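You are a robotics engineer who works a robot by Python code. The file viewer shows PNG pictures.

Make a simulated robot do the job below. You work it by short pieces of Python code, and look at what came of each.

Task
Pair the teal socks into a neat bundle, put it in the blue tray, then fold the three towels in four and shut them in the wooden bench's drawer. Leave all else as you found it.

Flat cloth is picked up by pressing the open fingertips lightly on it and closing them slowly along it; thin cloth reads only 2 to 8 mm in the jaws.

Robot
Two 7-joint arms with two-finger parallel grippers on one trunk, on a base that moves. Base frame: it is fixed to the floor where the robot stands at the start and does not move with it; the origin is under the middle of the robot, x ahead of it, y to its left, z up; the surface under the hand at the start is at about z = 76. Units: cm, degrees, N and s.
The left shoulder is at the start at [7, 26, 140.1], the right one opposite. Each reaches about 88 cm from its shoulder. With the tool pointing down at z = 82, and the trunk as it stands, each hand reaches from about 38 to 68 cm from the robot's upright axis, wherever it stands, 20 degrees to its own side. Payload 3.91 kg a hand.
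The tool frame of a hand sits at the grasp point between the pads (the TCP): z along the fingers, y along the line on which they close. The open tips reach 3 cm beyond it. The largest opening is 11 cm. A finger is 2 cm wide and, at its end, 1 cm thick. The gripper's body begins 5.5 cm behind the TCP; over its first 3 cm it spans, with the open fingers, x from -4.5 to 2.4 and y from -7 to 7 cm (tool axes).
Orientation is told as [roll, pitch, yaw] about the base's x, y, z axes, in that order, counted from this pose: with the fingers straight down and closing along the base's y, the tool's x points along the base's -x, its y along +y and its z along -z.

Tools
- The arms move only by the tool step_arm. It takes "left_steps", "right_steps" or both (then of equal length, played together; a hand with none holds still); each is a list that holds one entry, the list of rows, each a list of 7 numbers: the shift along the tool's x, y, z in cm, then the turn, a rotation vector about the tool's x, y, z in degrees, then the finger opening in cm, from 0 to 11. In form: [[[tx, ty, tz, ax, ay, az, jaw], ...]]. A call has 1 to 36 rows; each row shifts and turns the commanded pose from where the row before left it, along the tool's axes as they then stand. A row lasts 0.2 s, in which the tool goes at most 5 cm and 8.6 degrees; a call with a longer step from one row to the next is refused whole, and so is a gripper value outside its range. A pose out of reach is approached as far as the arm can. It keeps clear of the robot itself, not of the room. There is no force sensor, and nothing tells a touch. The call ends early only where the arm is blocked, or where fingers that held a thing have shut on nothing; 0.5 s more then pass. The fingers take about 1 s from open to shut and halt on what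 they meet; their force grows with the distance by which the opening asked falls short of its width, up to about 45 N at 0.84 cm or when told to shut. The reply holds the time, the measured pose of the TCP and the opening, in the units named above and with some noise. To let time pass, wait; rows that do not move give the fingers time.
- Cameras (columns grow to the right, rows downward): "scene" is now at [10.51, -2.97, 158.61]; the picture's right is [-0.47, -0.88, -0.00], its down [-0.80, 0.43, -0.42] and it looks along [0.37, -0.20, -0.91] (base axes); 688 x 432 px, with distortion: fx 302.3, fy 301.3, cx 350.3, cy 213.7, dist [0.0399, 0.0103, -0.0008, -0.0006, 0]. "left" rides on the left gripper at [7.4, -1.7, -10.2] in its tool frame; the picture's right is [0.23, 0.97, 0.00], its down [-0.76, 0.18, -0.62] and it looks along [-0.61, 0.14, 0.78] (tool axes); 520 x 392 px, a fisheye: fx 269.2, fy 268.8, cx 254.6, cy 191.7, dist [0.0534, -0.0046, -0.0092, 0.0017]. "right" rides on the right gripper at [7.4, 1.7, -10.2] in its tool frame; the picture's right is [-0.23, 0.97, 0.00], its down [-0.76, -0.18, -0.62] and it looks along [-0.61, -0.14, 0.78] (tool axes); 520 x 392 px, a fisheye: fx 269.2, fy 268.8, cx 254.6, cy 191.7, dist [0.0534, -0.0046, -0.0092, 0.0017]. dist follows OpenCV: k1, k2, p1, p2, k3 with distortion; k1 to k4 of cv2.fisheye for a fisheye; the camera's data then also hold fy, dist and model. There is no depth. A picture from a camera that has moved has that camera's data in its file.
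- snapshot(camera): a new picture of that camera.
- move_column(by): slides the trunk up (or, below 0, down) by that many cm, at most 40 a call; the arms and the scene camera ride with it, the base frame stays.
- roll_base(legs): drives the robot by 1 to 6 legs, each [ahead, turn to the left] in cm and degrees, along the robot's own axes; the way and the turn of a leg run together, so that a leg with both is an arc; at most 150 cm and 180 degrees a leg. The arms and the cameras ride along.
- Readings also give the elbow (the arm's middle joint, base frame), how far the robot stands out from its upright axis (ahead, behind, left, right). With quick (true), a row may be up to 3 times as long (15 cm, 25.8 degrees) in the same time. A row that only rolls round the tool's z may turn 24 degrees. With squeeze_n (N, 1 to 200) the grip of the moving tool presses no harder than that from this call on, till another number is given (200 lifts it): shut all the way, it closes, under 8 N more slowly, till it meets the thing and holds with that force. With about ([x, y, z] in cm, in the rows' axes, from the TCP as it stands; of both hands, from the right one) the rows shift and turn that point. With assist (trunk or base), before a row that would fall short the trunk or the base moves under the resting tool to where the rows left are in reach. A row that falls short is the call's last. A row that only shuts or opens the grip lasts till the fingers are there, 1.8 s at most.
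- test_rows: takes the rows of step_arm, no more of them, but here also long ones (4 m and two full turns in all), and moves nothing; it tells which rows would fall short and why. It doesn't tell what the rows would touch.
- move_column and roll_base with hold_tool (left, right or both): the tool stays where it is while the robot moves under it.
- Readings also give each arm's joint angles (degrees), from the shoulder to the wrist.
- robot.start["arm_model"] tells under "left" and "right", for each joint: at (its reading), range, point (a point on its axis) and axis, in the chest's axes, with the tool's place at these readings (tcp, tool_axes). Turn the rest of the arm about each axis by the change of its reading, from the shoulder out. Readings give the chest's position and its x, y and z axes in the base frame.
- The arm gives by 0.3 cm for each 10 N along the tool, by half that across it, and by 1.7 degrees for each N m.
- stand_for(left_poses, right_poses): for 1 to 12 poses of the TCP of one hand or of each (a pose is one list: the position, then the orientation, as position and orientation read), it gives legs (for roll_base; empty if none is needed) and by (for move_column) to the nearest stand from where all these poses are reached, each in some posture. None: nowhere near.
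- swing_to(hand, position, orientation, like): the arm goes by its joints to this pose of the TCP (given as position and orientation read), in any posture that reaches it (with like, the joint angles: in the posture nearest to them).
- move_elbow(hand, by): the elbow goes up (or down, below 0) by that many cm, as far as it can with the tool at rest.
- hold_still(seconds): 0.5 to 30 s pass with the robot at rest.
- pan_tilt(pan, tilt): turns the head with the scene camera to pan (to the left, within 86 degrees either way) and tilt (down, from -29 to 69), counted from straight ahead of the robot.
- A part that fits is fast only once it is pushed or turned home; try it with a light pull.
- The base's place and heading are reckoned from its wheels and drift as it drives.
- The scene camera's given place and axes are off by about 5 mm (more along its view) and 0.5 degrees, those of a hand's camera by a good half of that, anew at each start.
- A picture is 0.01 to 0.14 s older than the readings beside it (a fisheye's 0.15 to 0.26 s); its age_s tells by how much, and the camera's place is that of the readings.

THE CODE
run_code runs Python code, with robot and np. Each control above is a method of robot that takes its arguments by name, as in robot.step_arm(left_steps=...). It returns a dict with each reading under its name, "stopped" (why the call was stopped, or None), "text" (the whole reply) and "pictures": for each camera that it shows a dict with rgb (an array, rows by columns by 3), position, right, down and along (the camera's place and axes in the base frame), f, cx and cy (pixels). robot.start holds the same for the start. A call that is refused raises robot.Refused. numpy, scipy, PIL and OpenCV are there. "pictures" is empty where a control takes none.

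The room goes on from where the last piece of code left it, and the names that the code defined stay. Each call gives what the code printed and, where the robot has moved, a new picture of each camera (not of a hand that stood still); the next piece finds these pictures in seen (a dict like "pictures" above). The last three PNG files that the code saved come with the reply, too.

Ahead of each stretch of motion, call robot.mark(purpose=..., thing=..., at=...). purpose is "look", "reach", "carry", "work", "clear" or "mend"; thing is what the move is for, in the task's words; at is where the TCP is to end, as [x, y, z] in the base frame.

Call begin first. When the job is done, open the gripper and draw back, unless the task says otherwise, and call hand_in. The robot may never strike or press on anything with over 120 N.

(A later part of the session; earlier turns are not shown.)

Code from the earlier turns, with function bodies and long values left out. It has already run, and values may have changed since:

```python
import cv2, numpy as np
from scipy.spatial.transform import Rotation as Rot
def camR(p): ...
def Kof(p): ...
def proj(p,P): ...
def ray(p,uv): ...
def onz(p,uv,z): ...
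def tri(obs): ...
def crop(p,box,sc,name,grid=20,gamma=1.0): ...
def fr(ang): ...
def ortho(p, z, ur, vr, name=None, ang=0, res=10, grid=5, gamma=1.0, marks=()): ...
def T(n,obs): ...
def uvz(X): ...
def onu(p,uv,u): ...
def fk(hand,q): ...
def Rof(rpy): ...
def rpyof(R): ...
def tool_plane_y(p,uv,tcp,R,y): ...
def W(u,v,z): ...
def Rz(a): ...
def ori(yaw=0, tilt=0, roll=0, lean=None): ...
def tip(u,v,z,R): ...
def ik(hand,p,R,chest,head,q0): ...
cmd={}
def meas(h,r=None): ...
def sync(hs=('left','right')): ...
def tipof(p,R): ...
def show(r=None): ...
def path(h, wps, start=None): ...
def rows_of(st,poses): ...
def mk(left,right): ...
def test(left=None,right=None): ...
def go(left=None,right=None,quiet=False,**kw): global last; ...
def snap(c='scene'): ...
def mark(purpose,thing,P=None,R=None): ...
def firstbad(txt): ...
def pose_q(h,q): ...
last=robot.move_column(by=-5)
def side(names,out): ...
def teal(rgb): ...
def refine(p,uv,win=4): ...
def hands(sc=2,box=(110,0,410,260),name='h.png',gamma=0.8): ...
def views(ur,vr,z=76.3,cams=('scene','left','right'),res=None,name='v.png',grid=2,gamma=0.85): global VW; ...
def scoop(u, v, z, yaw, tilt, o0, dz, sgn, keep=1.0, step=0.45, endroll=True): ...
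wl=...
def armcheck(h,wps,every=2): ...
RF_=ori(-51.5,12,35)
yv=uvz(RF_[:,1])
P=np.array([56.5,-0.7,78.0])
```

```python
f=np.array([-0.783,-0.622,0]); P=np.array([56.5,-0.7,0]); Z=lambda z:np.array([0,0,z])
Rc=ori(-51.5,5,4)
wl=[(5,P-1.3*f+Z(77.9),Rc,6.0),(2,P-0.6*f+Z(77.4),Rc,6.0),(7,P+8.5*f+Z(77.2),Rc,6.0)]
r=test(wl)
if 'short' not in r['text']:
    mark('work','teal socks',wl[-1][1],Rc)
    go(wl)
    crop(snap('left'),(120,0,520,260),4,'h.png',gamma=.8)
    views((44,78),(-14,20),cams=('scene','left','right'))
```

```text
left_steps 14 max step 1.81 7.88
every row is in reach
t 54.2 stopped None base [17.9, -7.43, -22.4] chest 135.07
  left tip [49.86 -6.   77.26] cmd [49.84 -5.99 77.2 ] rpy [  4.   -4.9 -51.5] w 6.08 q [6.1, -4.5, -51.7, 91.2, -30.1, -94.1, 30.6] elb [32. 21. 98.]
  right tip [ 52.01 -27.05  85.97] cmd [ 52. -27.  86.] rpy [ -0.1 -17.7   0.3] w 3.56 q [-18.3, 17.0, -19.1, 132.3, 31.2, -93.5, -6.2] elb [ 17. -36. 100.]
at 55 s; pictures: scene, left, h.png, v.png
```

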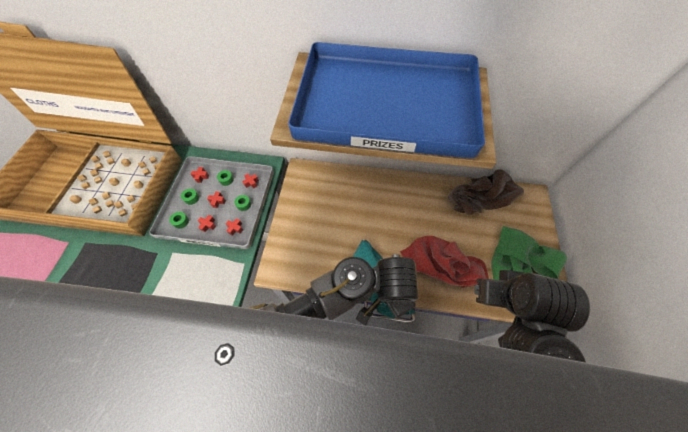

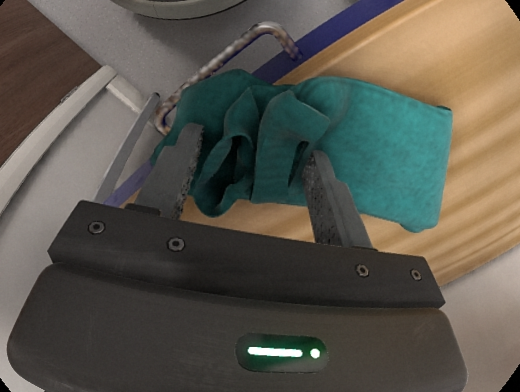

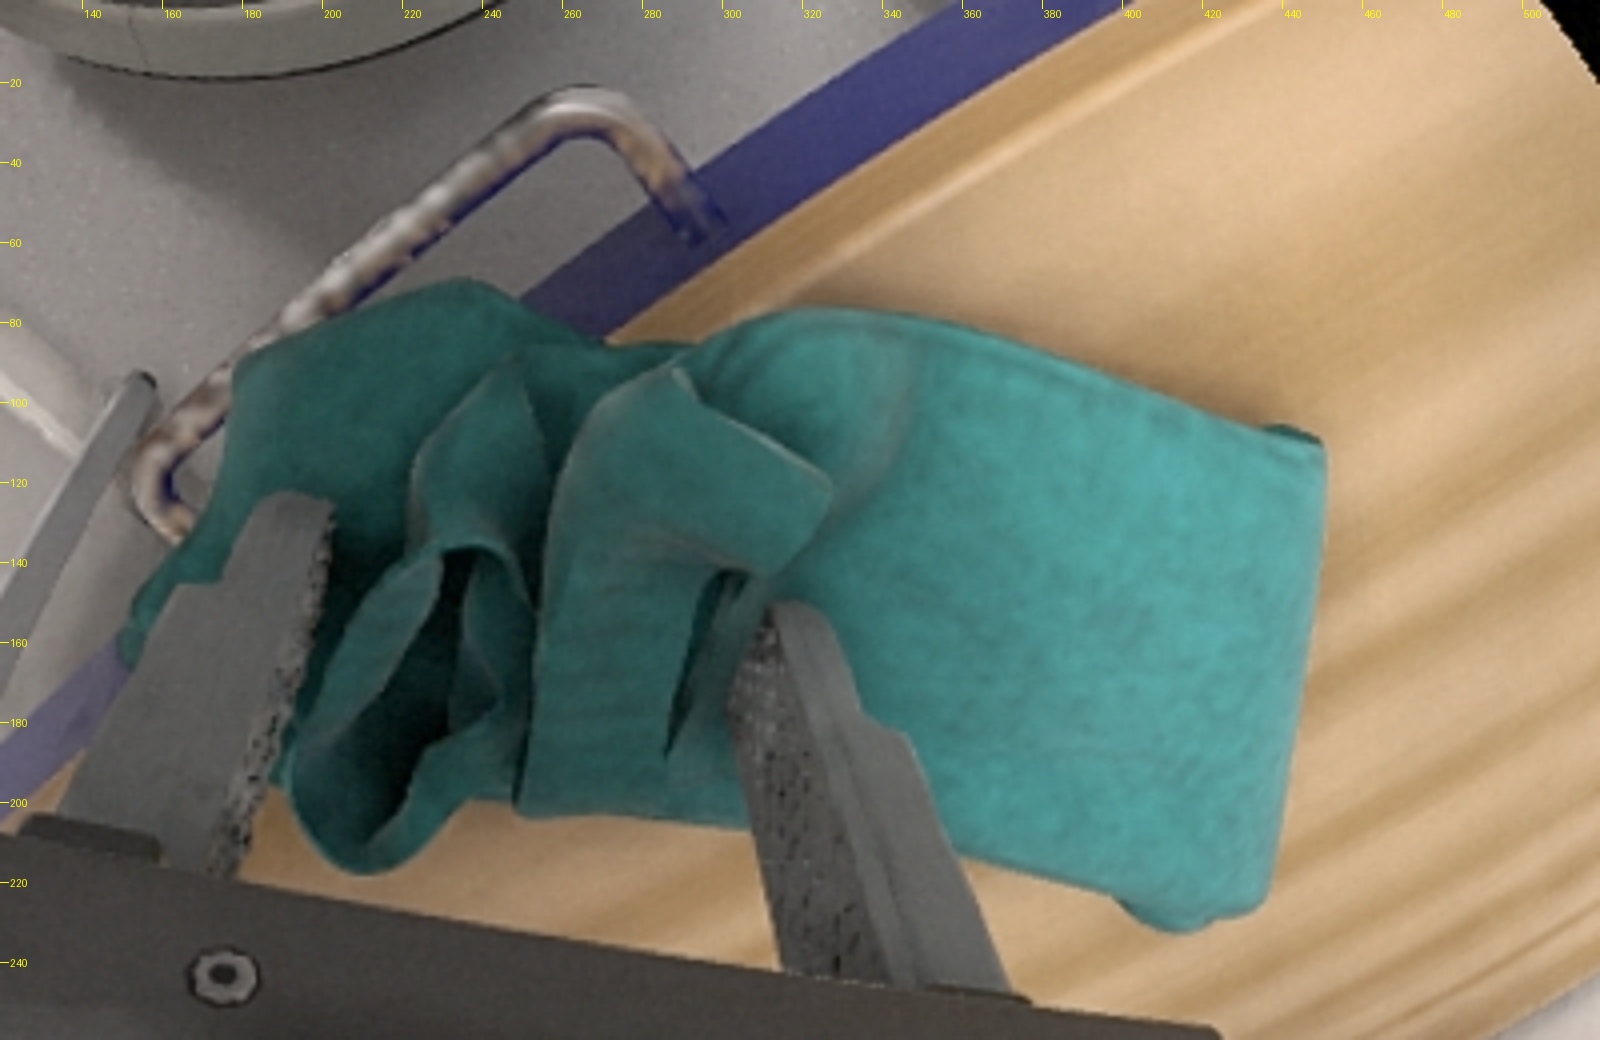

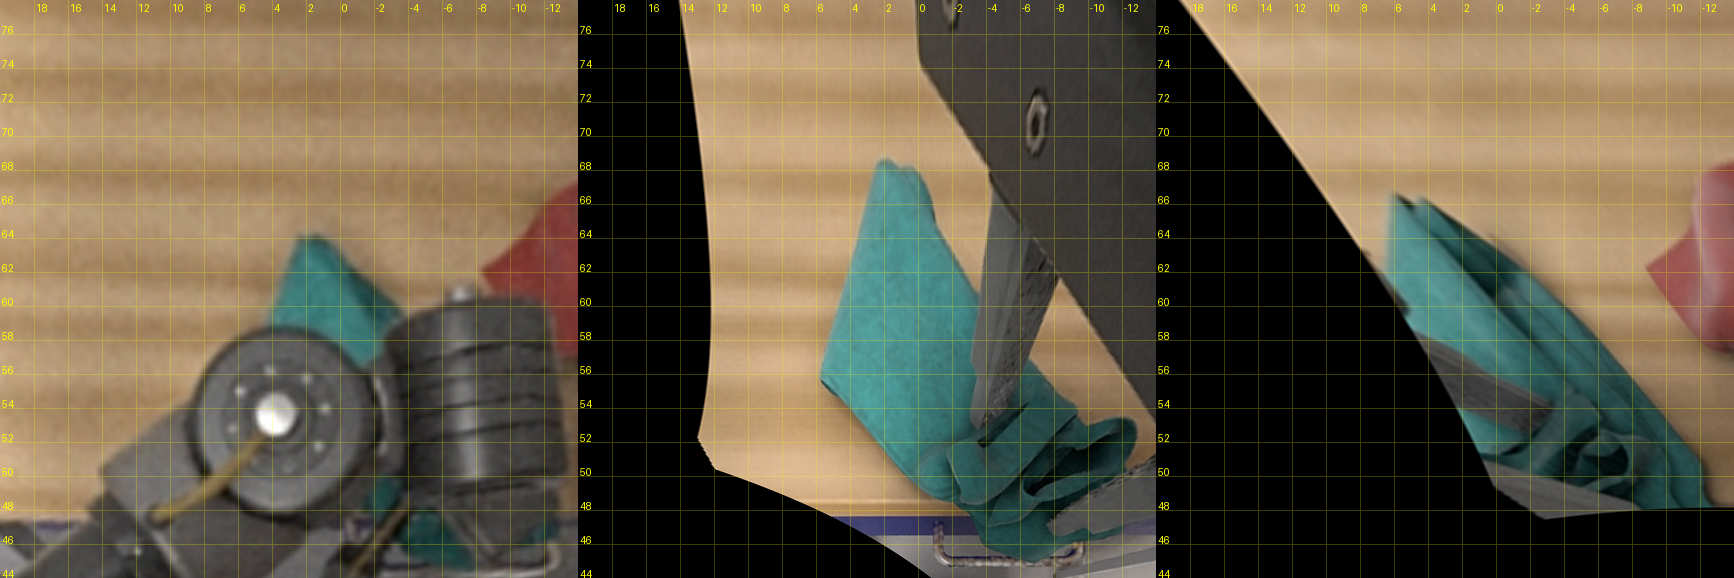

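```python
Rh=ori(-24,5,-5)
wl=[(3,(50.0,-5.9,80.8),ori(-50,5,3),6.0),(6,(59.2,2.9,80.0),Rh,5.0)]
r=test(wl)
if 'short' not in r['text']:
    mark('reach','teal socks',(59.0,2.7,76.4),Rh)
    go(wl)
    crop(snap('left'),(0,0,400,260),4,'h.png',gamma=.8)
    views((40,70),(-16,14),z=76.6,cams=('scene','left','right'))
```

```text
left_steps 9 max step 3.11 5.33
every row is in reach
t 57.6 stopped None base [17.9, -7.43, -22.4] chest 135.06
  left tip [59.15  2.97 79.97] cmd [59.2  2.9 80. ] rpy [ -5.3  -5.  -23.7] w 4.98 q [2.5, -8.5, -23.4, 96.9, -11.7, -97.7, 11.3] elb [31. 19. 98.]
  right tip [ 51.99 -27.07  85.96] cmd [ 52. -27.  86.] rpy [ -0.1 -17.7   0.3] w 3.56 q [-18.3, 17.0, -19.1, 132.3, 31.3, -93.5, -6.3] elb [ 17. -36. 100.]
at 58 s; pictures: scene, left, h.png, v.png
```

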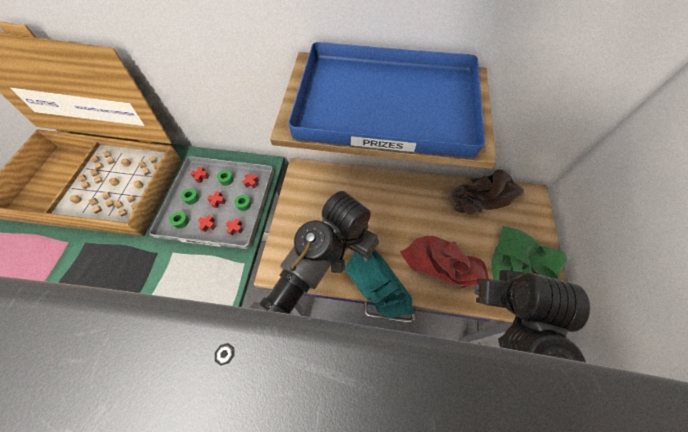

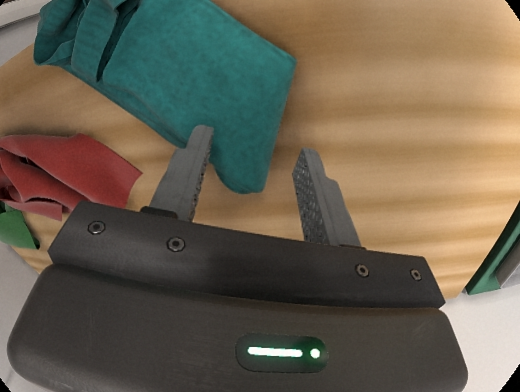

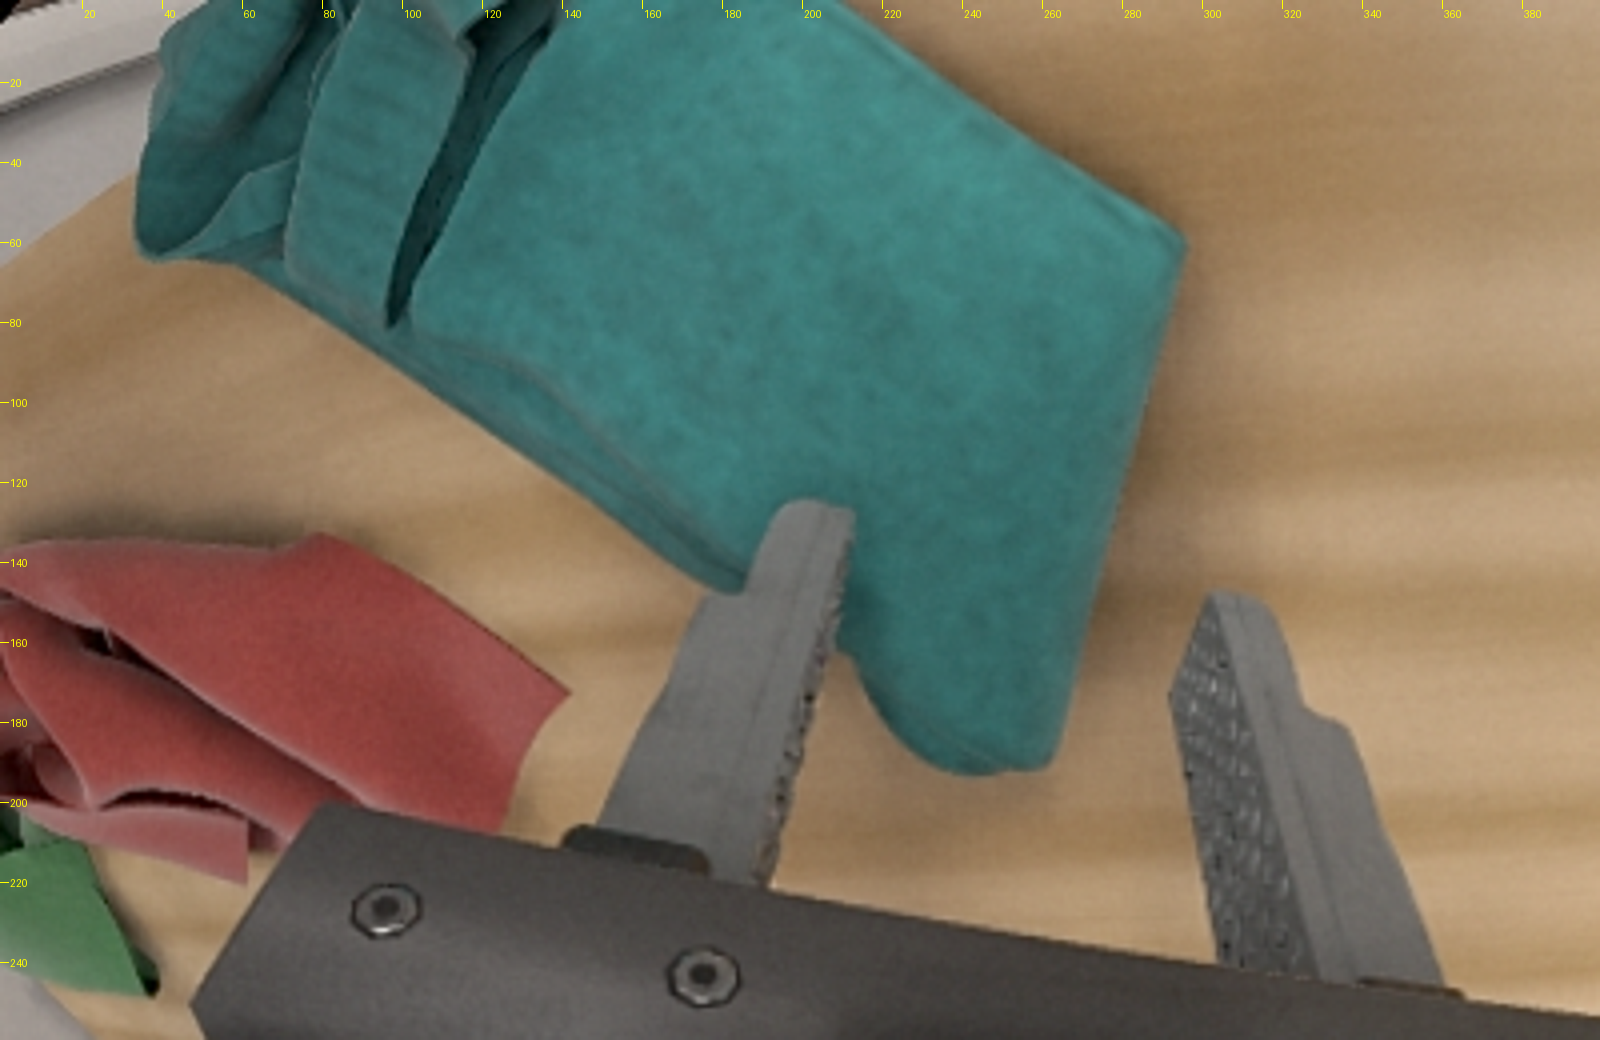

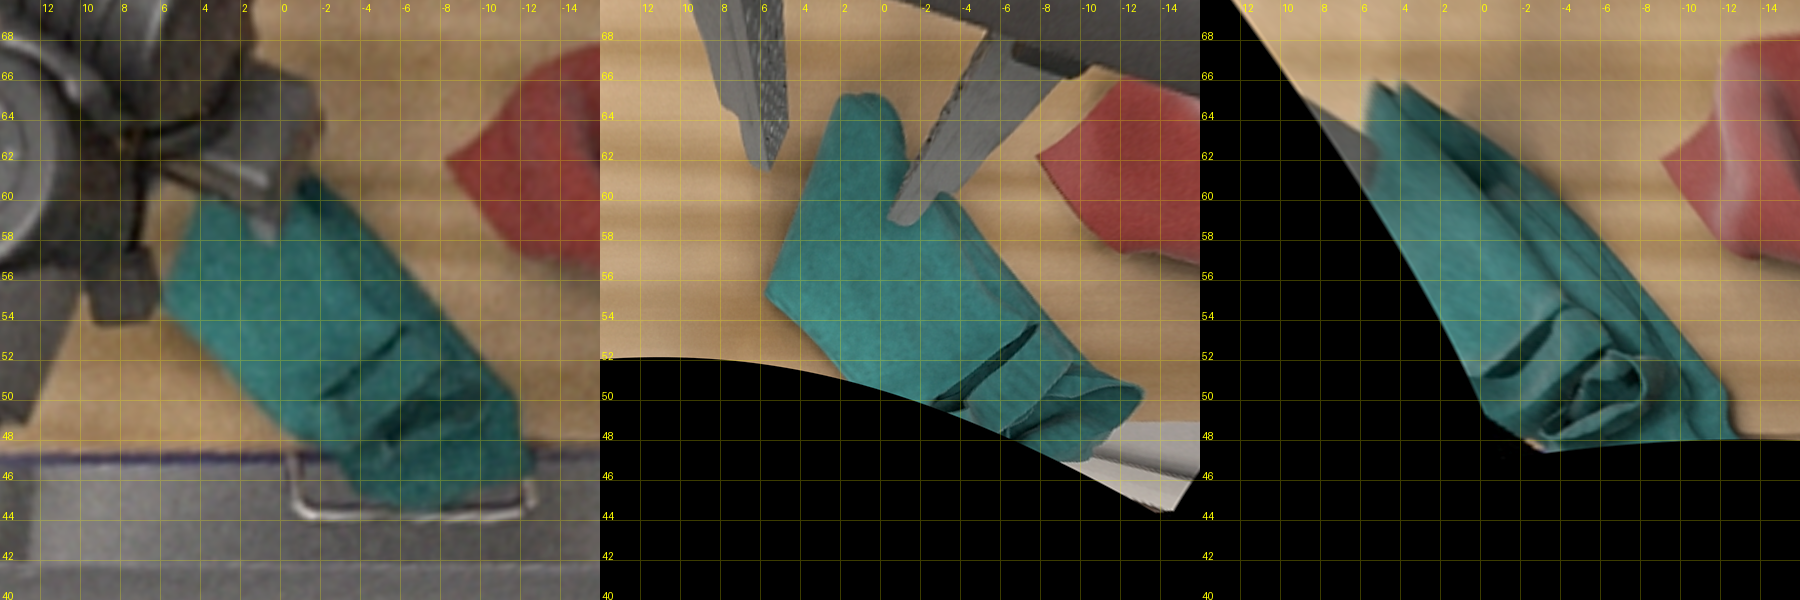

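```python
mark('reach','teal socks',(58.6,3.2,76.4),Rh)
go([(5,(58.6,3.2,76.4),ori(-22,4,-6),4.6)])
crop(snap('left'),(0,0,400,260),3,'a.png',gamma=.8)
```

```text
t 59.0 stopped None base [17.9, -7.43, -22.4] chest 135.07
  left tip [58.61  3.23 76.55] cmd [58.6  3.2 76.4] rpy [ -6.   -4.  -21.8] w 4.68 q [1.9, -7.8, -23.1, 91.6, -10.8, -92.3, 12.1] elb [30. 20. 98.]
  right tip [ 51.98 -27.07  85.96] cmd [ 52. -27.  86.] rpy [ -0.1 -17.7   0.3] w 3.56 q [-18.3, 17.0, -19.1, 132.3, 31.3, -93.5, -6.3] elb [ 17. -36. 100.]
at 59 s; pictures: scene, left, a.png
```

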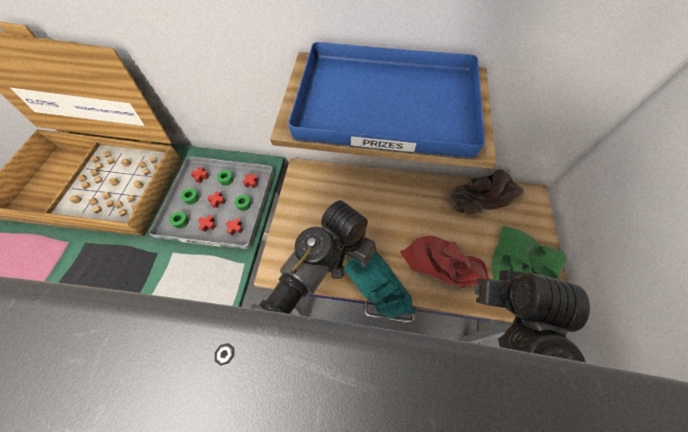

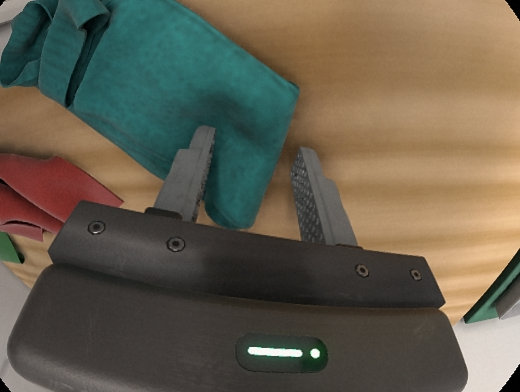

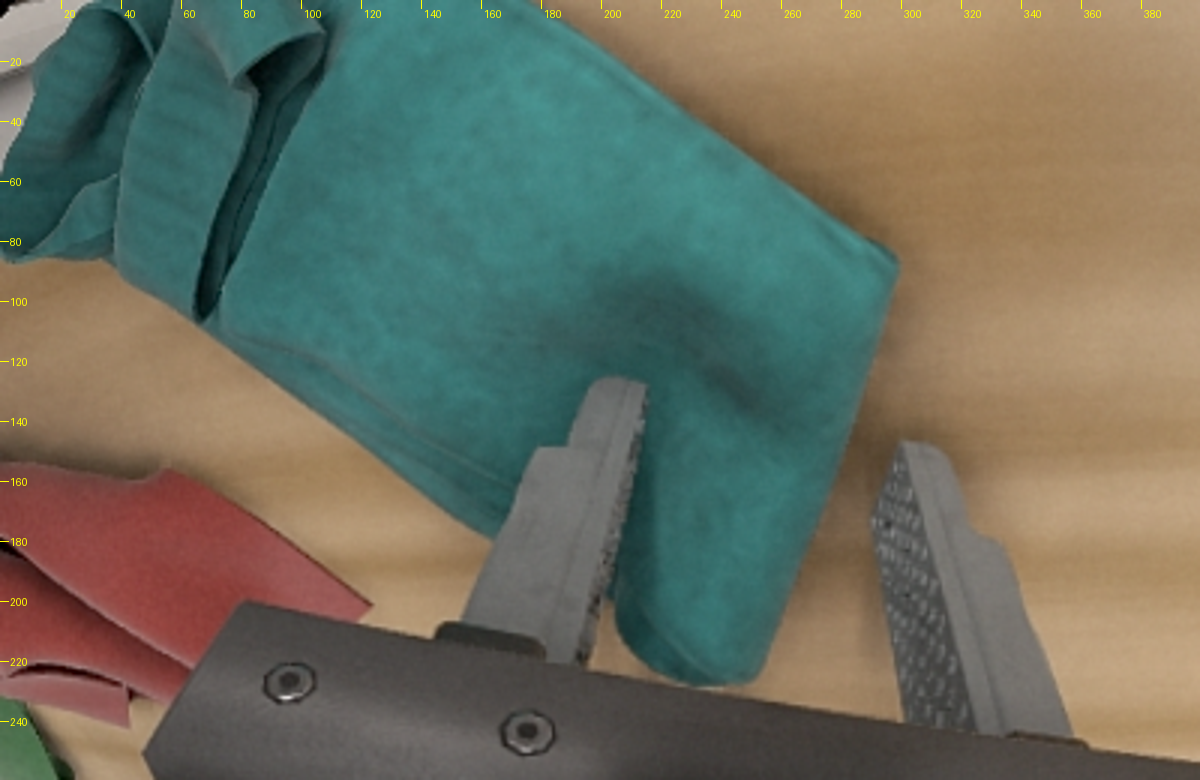

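```python
y=uvz(ori(-22)[:,1]); c=np.array([58.6,3.2,76.35])
wl=[(5,c-1.2*y,ori(-22,4,-10),2.2),(4,c-1.85*y,ori(-22,4,-12),0.0),(2,None,None,0.0)]
go(wl)
crop(snap('left'),(0,0,400,260),4,'a.png',gamma=.8)
```

```text
t 61.7 stopped None base [17.9, -7.43, -22.4] chest 135.06
  left tip [58.46  2.86 76.62] cmd [57.91  1.48 76.35] rpy [ -7.8  -4.  -22. ] w 0.76 q [1.2, -9.4, -20.5, 91.5, -11.6, -92.2, 10.0] elb [30. 19. 98.]
  right tip [ 51.94 -27.07  85.97] cmd [ 52. -27.  86.] rpy [ -0.1 -17.7   0.3] w 3.56 q [-18.3, 17.0, -19.1, 132.3, 31.3, -93.5, -6.3] elb [ 17. -36. 100.]
at 62 s; pictures: scene, left, a.png
```

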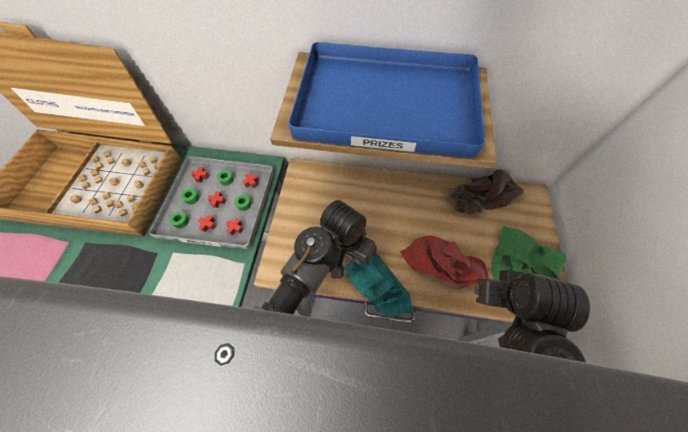

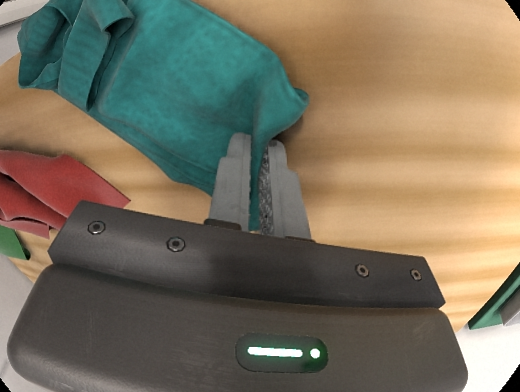

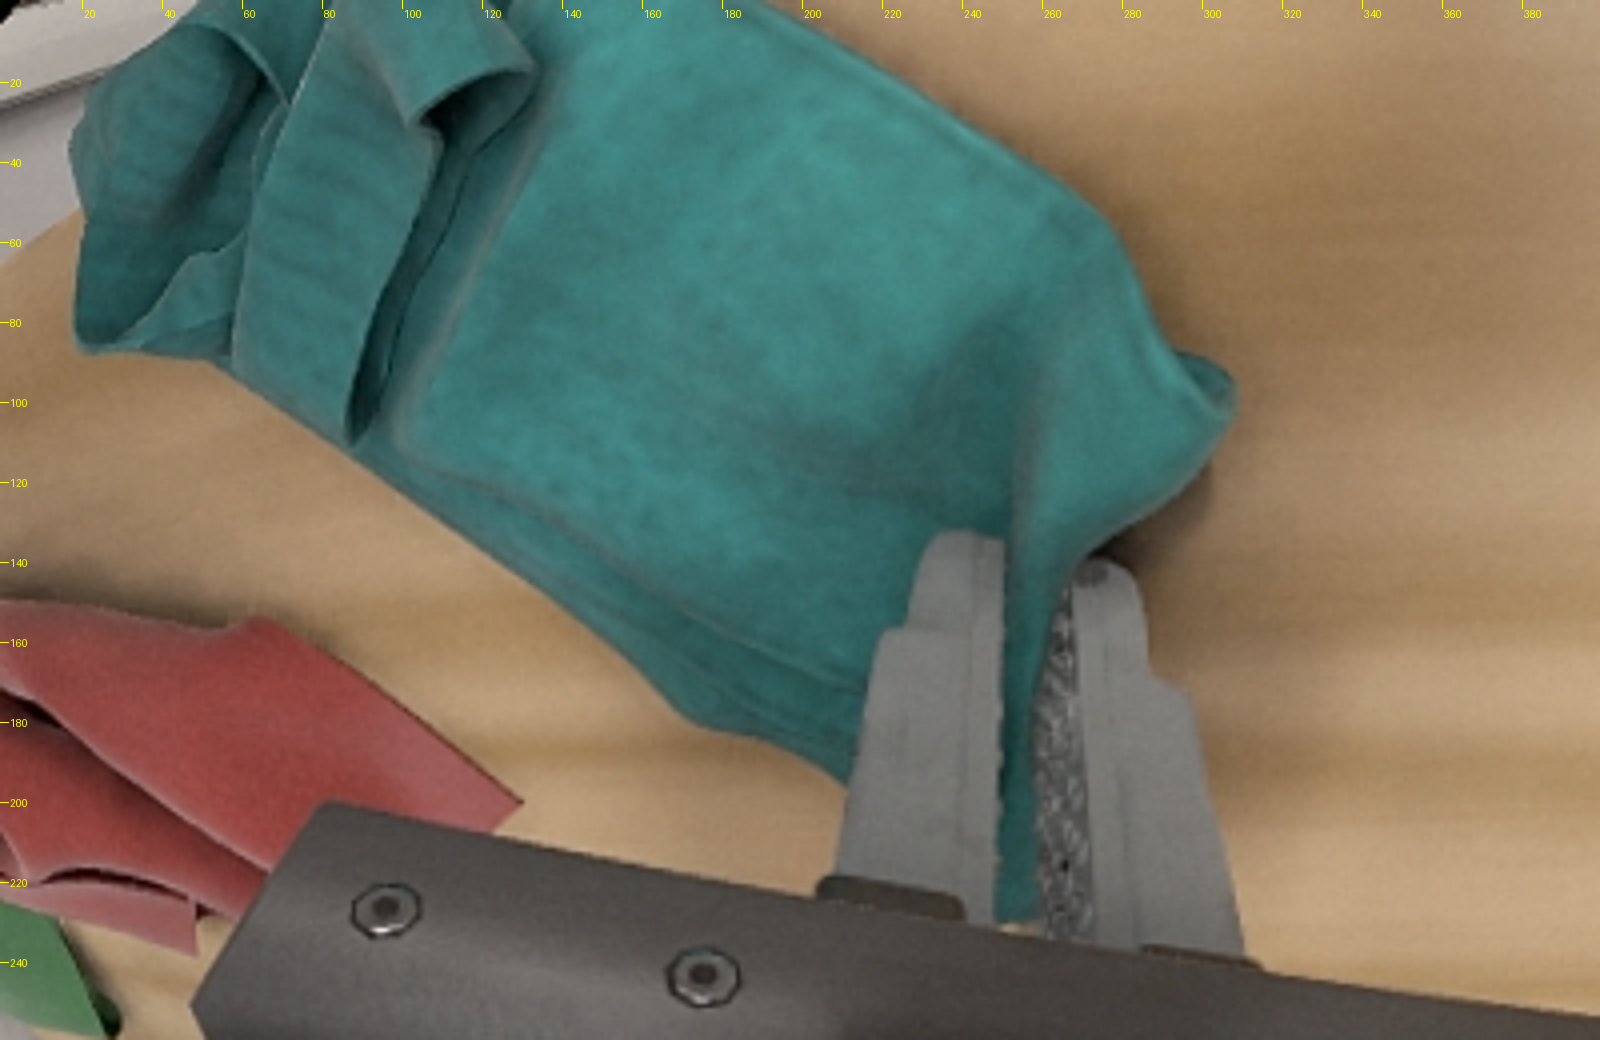

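```python
wl=[(2,(58.6,3.0,77.4),ori(-22,4,-10),0),(7,(64.3,9.0,78.0),ori(-22,10,-12),0)]
r=test(wl)
if 'short' not in r['text']:
    mark('work','teal socks',wl[-1][1],wl[-1][2])
    go(wl)
    crop(snap('left'),(0,0,400,260),4,'h.png',gamma=.8)
    views((42,72),(-12,18),z=76.6,cams=('scene','left','right'))
```

```text
left_steps 9 max step 1.58 1.12
every row is in reach
t 64.8 stopped None base [17.9, -7.43, -22.4] chest 135.05
  left tip [64.78 10.33 78.73] cmd [64.3  9.  78. ] rpy [ -7.1  -9.8 -22.5] w 0.73 q [4.7, -9.1, -14.8, 93.6, 23.6, -91.9, -31.4] elb [32. 19. 98.]
  right tip [ 52.   -27.05  85.96] cmd [ 52. -27.  86.] rpy [ -0.1 -17.7   0.3] w 3.56 q [-18.3, 17.0, -19.1, 132.3, 31.3, -93.6, -6.3] elb [ 17. -36. 100.]
at 65 s; pictures: scene, left, h.png, v.png
```

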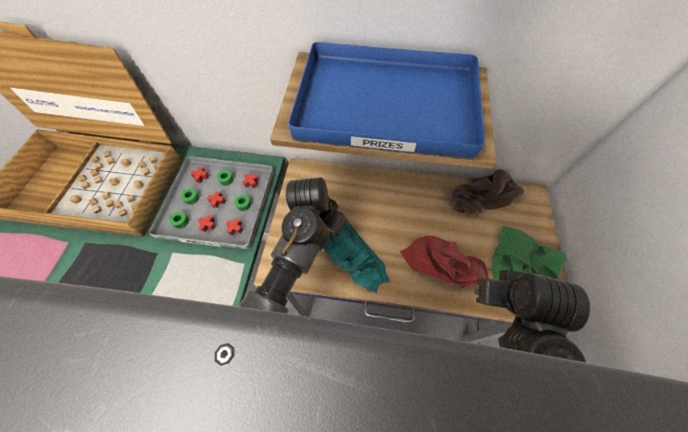

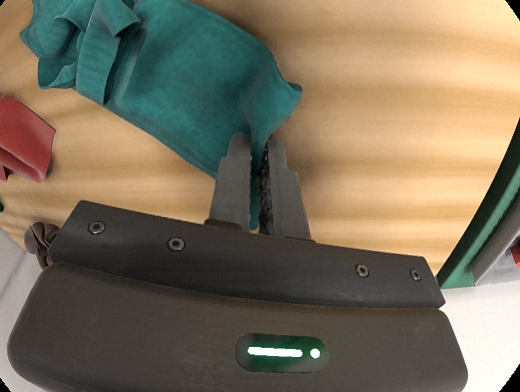

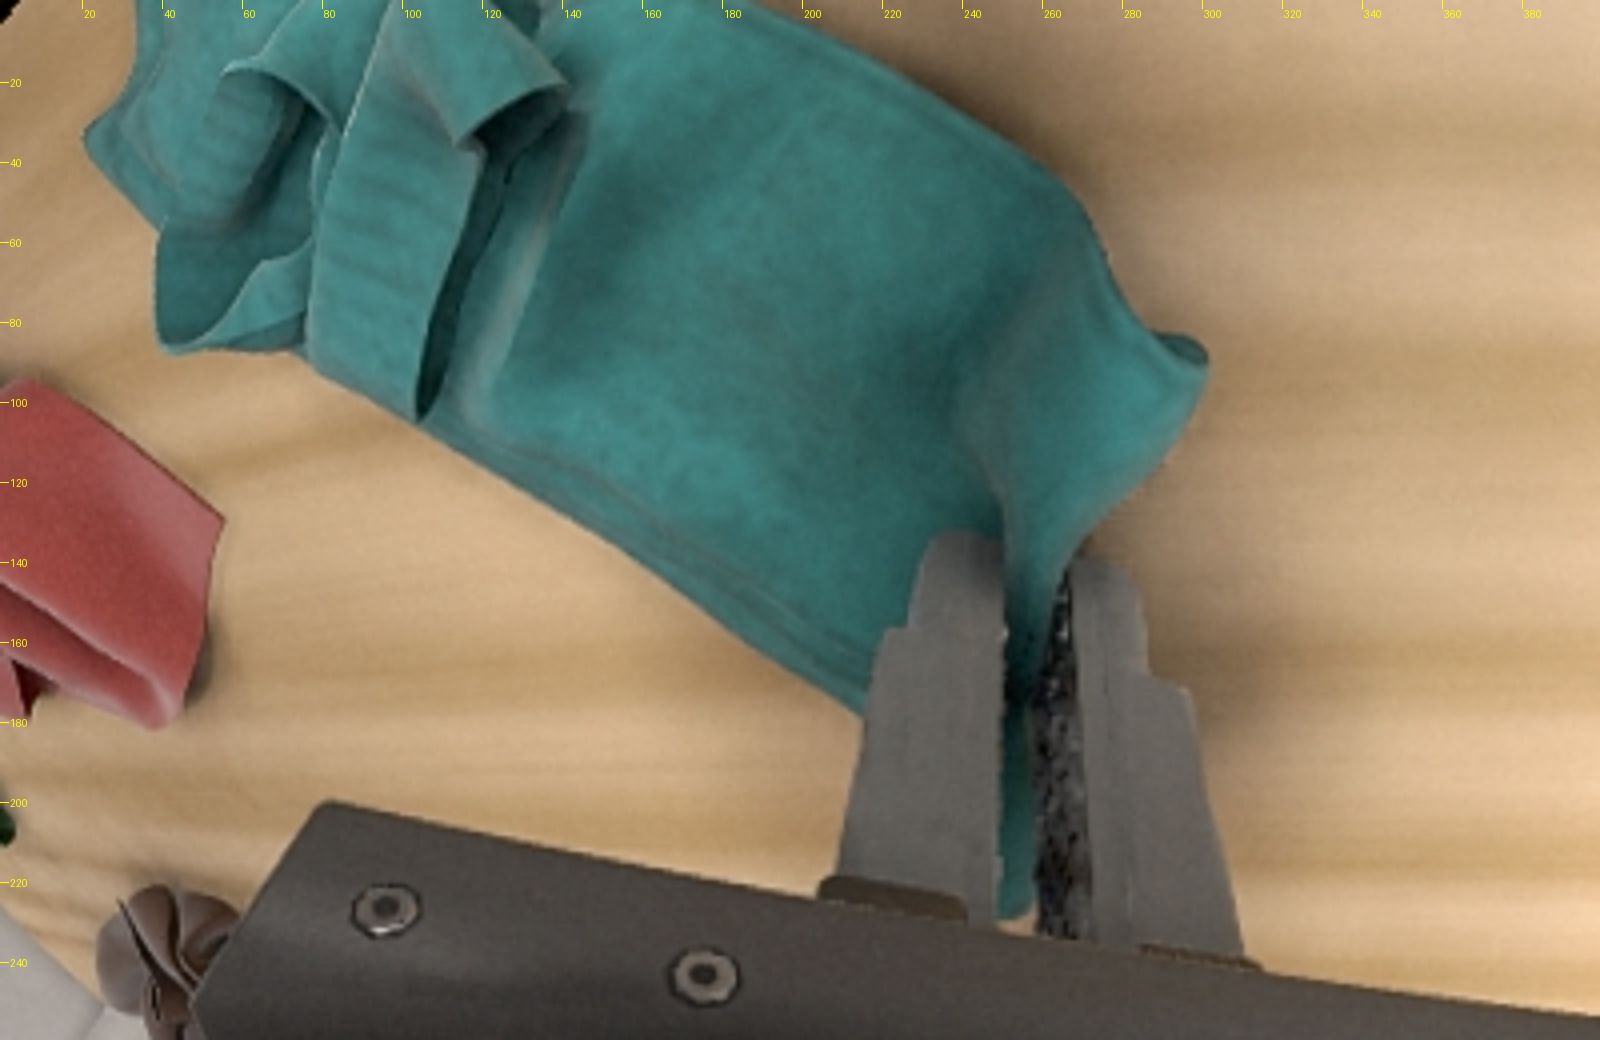

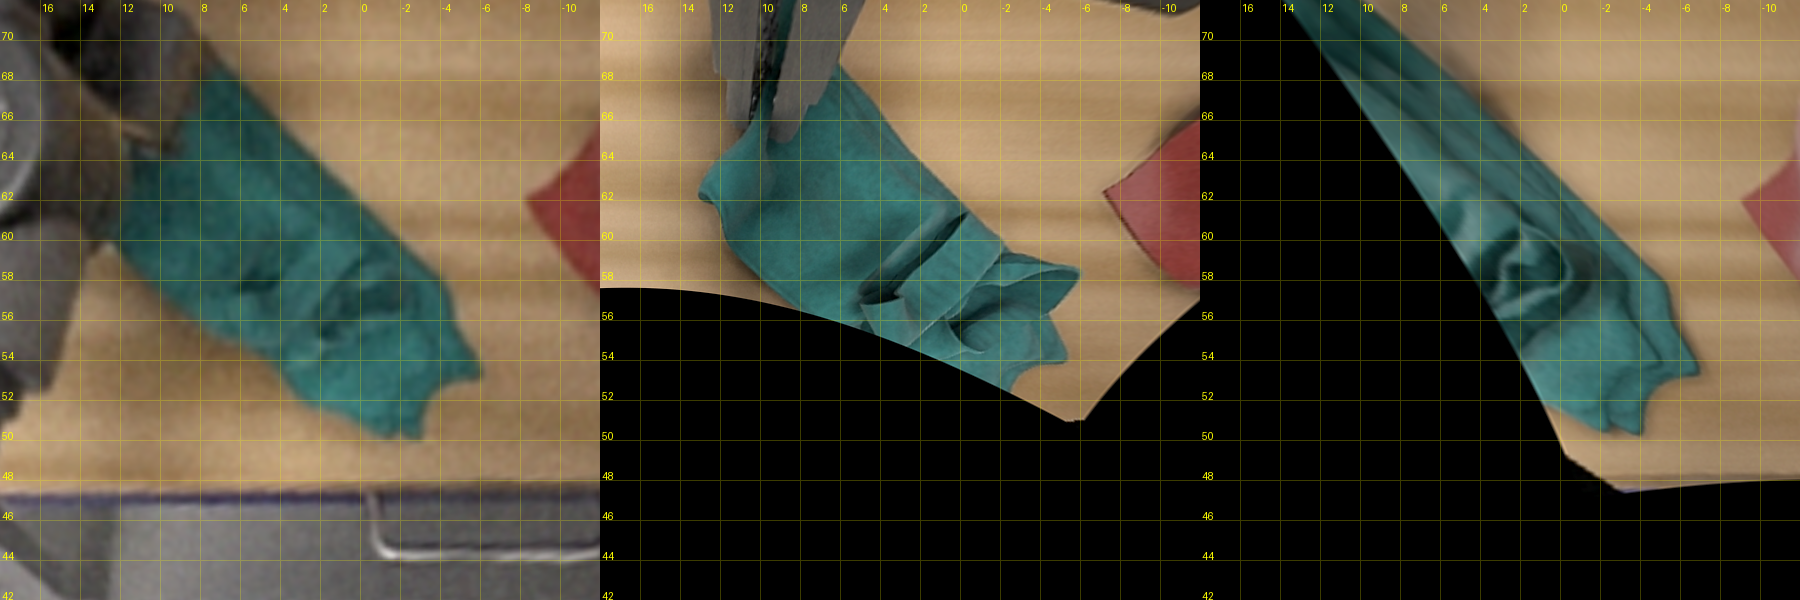

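```python
sync(('left',))
_go=go
def go(left=None,right=None,quiet=False,**kw):
    for h in ('left','right'):
        p,R=meas(h); dp=np.linalg.norm(p-cmd[h][0]); da=np.degrees(Rot.from_matrix(R.T@cmd[h][1]).magnitude())
        if dp>0.9 or da>2.5: print('NOTE deviation',h,round(dp,2),round(da,2))
    return _go(left,right,quiet,**kw)
wl=[(3,(63.7,9.0,81.8),ori(-26,10,0),0),(4,(60.5,5.3,84.6),ori(-38,10,15),0),(4,(56.6,0.8,82.6),ori(-52,8,32),0),(4,(54.5,-1.6,79.2),ori(-60,6,42),0)]
r=test(wl); armcheck('left',wl,3)
if 'short' not in r['text']:
    mark('work','teal socks',wl[-1][1],wl[-1][2])
    go(wl)
    crop(snap('left'),(60,0,460,260),4,'h.png',gamma=.8)
    views((42,72),(-12,18),z=76.6,cams=('scene','left','right'))
    crop(snap('right'),(380,0,520,200),5,'a.png',gamma=.8)
```

```text
left_steps 15 max step 1.91 5.29
every row is in reach
3 tip [63.7  9.  81.8] [  7.   0. -33. 100.  26. -97. -18.] 0.0 elb [34. 24. 98.] j5 [ 53.  12. 101.] j6 [ 60.  11. 103.]
6 tip [61.4  6.3 84.3] [  16.   10.  -58.  106.   22. -102.    2.] 0.0 elb [38. 30. 99.] j5 [ 50.  10. 103.] j6 [ 56.   5. 106.]
9 tip [58.5  2.9 83.9] [  28.   10.  -83.  104.   16. -105.   22.] 0.0 elb [ 44.  29. 102.] j5 [ 47.   6. 102.] j6 [ 50.  -1. 104.]
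12 tip [55.9 -0.  81.7] [  34.    4. -101.   97.   11. -107.   34.] 0.0 elb [ 47.  25. 103.] j5 [44.  2. 99.] j6 [ 44.  -5. 100.]
15 tip [54.5 -1.6 79.2] [  36.   -2. -111.   88.    9. -106.   40.] 0.0 elb [ 47.  22. 104.] j5 [42.  0. 96.] j6 [41. -7. 95.]
t 68.4 stopped None base [17.9, -7.43, -22.4] chest 135.05
  left tip [54.52 -1.57 79.3 ] cmd [54.5 -1.6 79.2] rpy [ 41.9  -6.6 -59.7] w 0.73 q [35.9, -1.8, -111.5, 88.7, 9.3, -106.2, 39.8] elb [ 47.  22. 104.]
  right tip [ 52.   -27.07  85.96] cmd [ 52. -27.  86.] rpy [ -0.1 -17.7   0.3] w 3.56 q [-18.3, 17.0, -19.1, 132.3, 31.3, -93.6, -6.3] elb [ 17. -36. 100.]
at 69 s; pictures: scene, left, h.png, v.png, a.png
```

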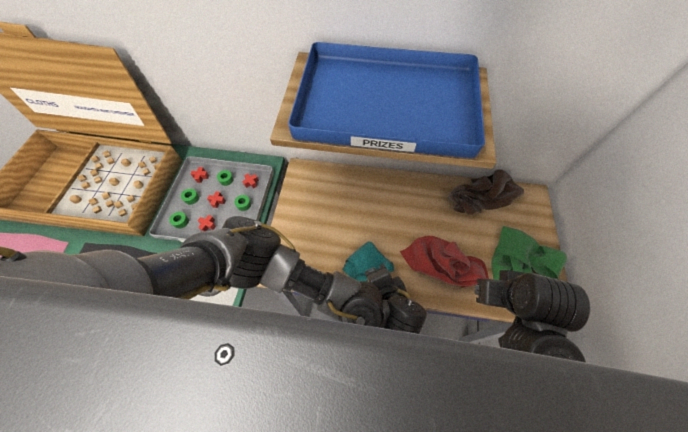

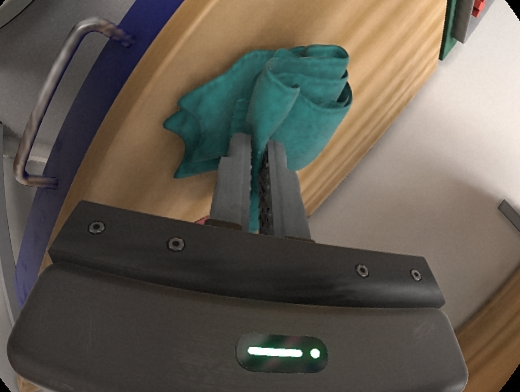

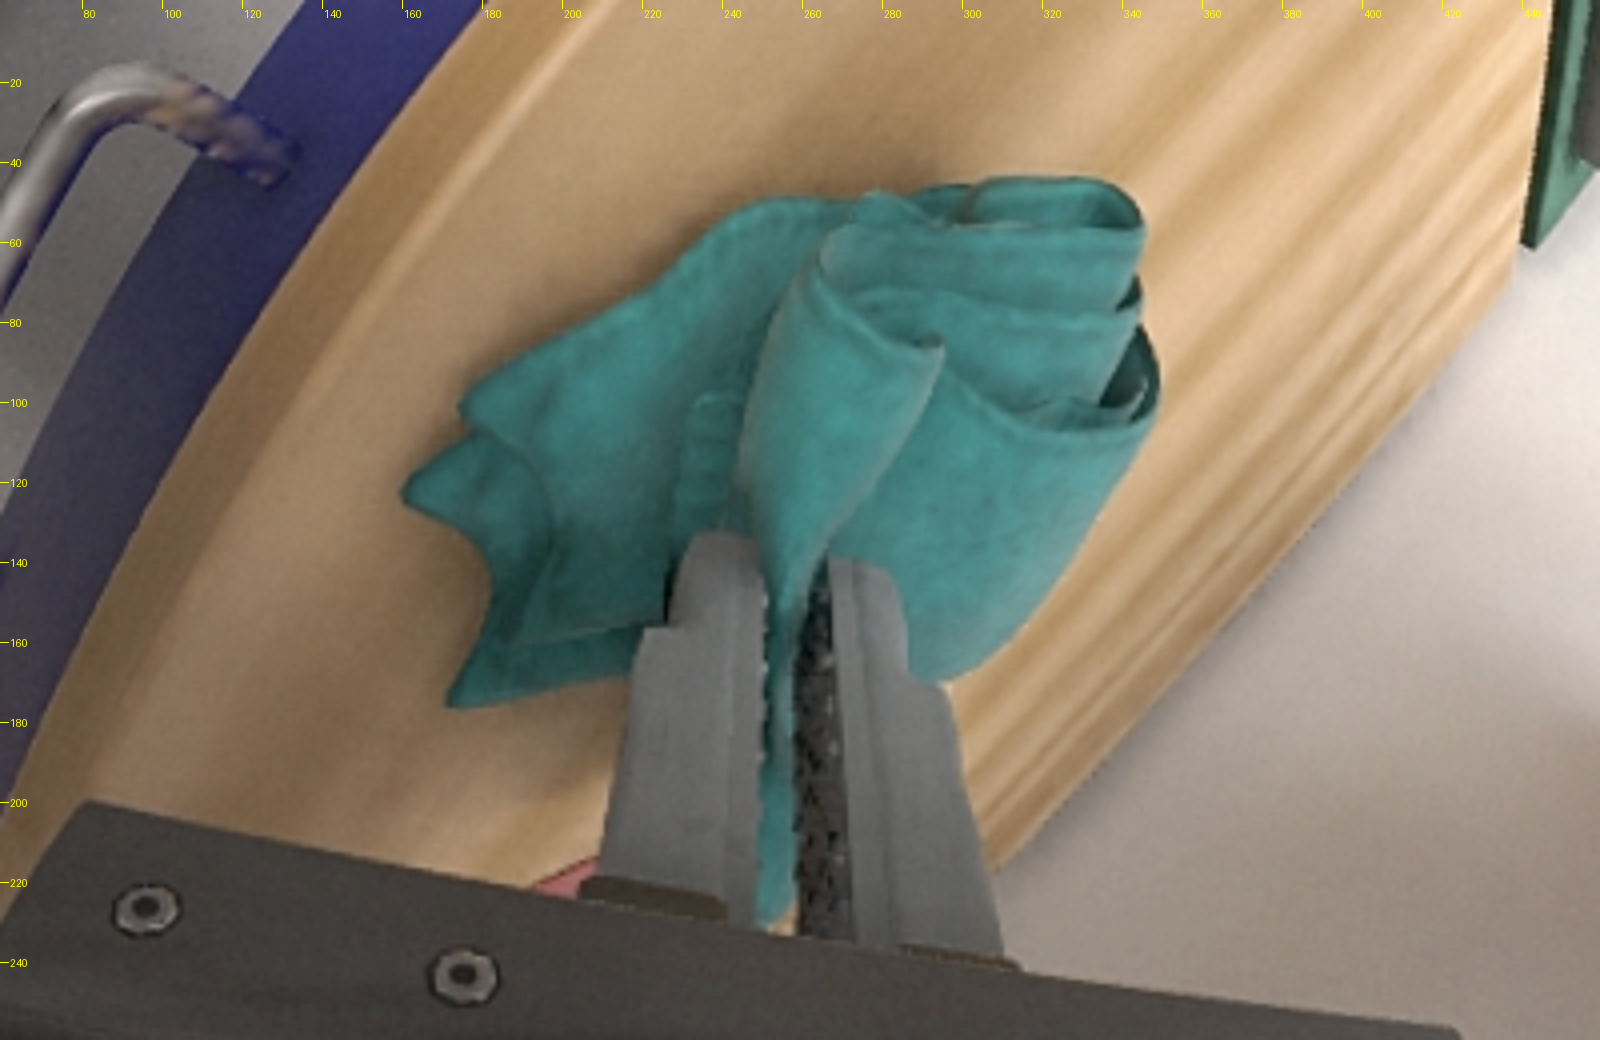

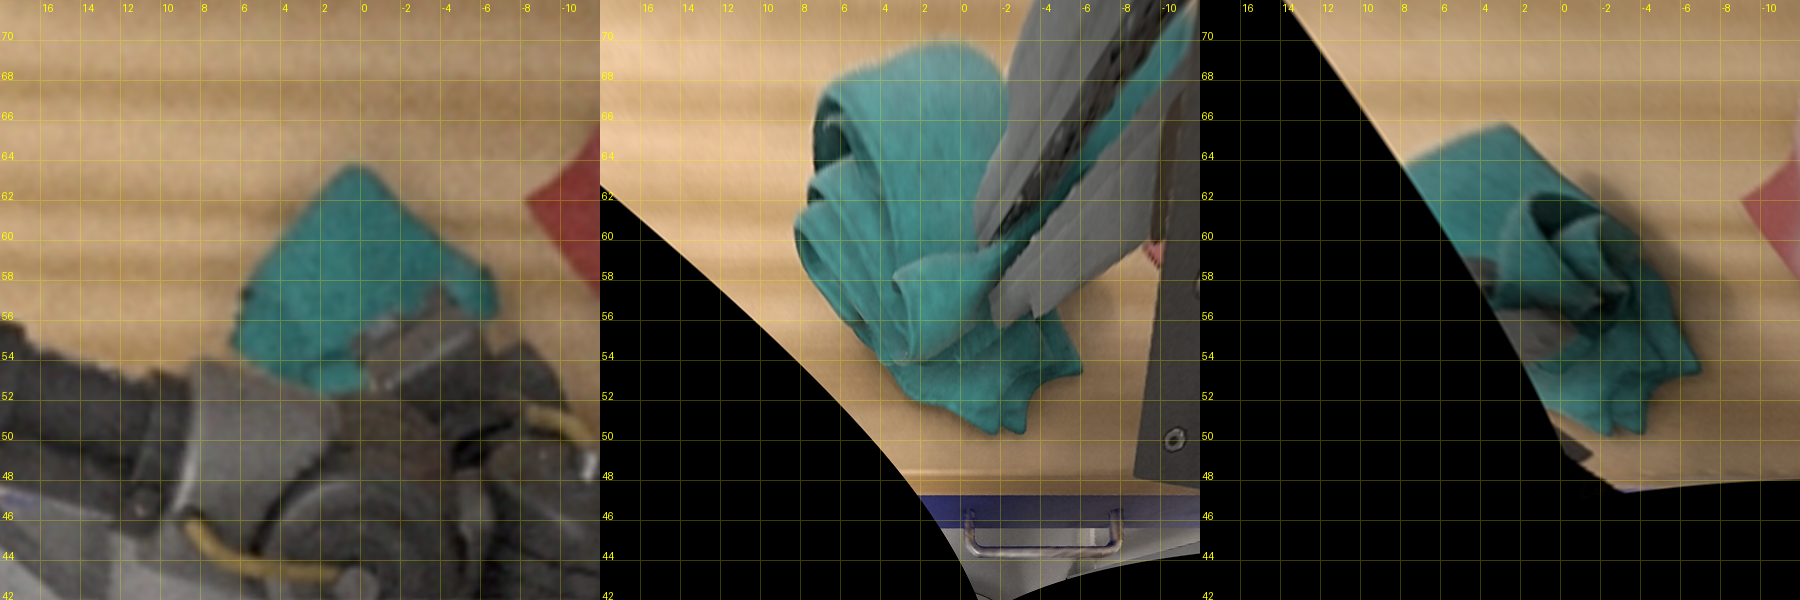

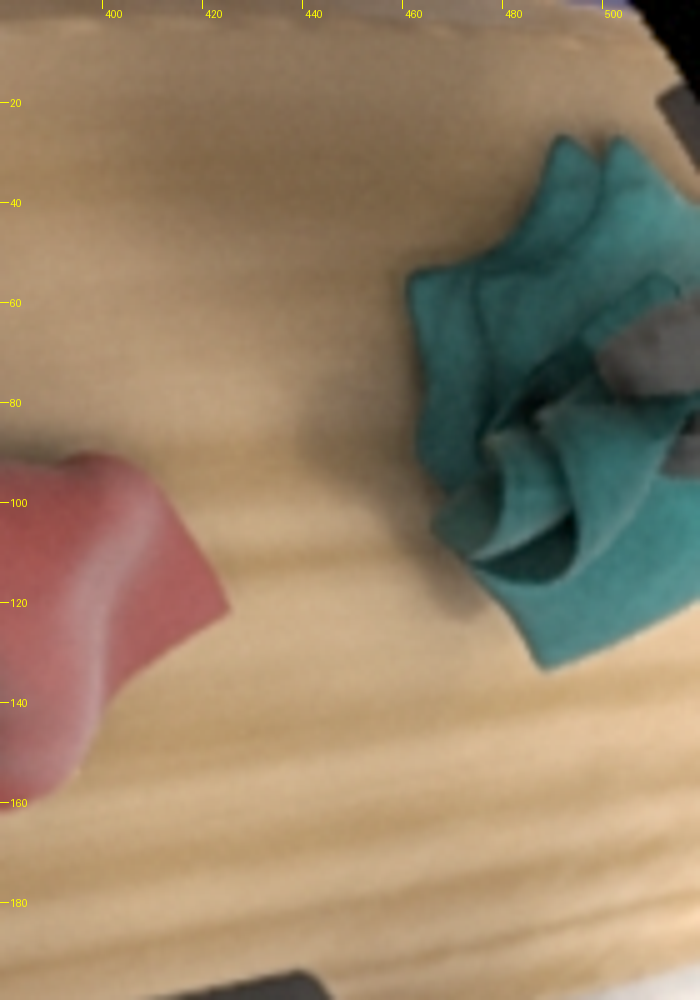

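```python
R1=ori(-60,6,44); P=np.array([54.1,-2.0,78.4]); yv=uvz(R1[:,1]); zv=uvz(R1[:,2])
wl=[(2,P,R1,0),(3,P+0.8*yv,R1,2.6),(3,P+0.9*yv-4.0*zv,R1,3.2),(8,(57.6,2.2,83.0),ori(-42,3,-8),5.6)]
r=test(wl)
if 'short' not in r['text']:
    mark('clear','teal sock bundle',wl[-1][1],wl[-1][2])
    go(wl)
    crop(snap('left'),(60,0,460,260),4,'h.png',gamma=.8)
    views((42,72),(-12,18),z=77.5,cams=('scene','left','right'))
    crop(snap('right'),(380,0,520,200),5,'a.png',gamma=.8)
```

```text
left_steps 16 max step 1.83 8.26
left hand would fall short: row 14, 15 (row 14: the arm would meet the robot's body; short by 1.4 cm and 7.0 degrees; another posture of the arm reaches the last pose; with assist the robot looks for a place from which the rows are in reach)
at 69 s; pictures: scene
```

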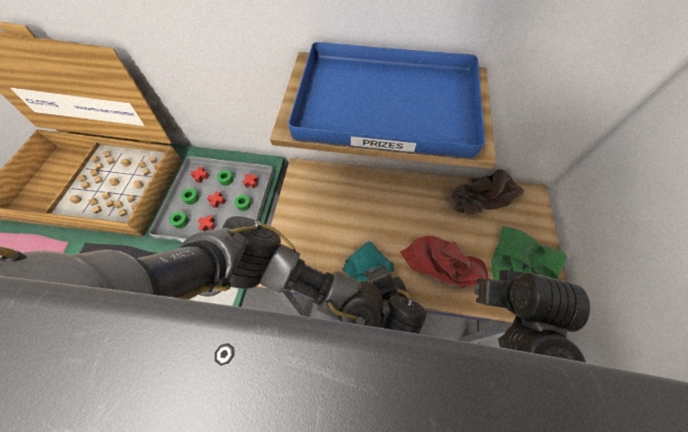

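```python
wl=[(2,P,R1,0),(3,P+0.8*yv,R1,2.6),(3,P+0.9*yv-4.0*zv,ori(-60,8,44),3.2),(8,(57.4,2.0,82.6),ori(-42,13,-6),5.6)]
r=test(wl)
if 'short' not in r['text']:
    mark('clear','teal sock bundle',wl[-1][1],wl[-1][2])
    go(wl)
    crop(snap('left'),(60,0,460,260),4,'h.png',gamma=.8)
    views((42,72),(-12,18),z=77.5,cams=('scene','left','right'))
    crop(snap('right'),(380,0,520,200),5,'a.png',gamma=.8)
```

```text
left_steps 16 max step 1.85 7.62
every row is in reach
t 72.4 stopped None base [17.9, -7.43, -22.4] chest 135.02
  left tip [57.38  2.1  82.67] cmd [57.4  2.  82.6] rpy [ -6.4 -13.1 -41.9] w 5.63 q [-1.2, -6.7, -31.2, 106.0, 19.7, -97.2, -31.3] elb [28. 20. 98.]
  right tip [ 52.   -27.05  85.96] cmd [ 52. -27.  86.] rpy [ -0.1 -17.7   0.3] w 3.56 q [-18.3, 17.1, -19.1, 132.4, 31.3, -93.6, -6.2] elb [ 17. -36. 100.]
at 72 s; pictures: scene, left, h.png, v.png, a.png
```

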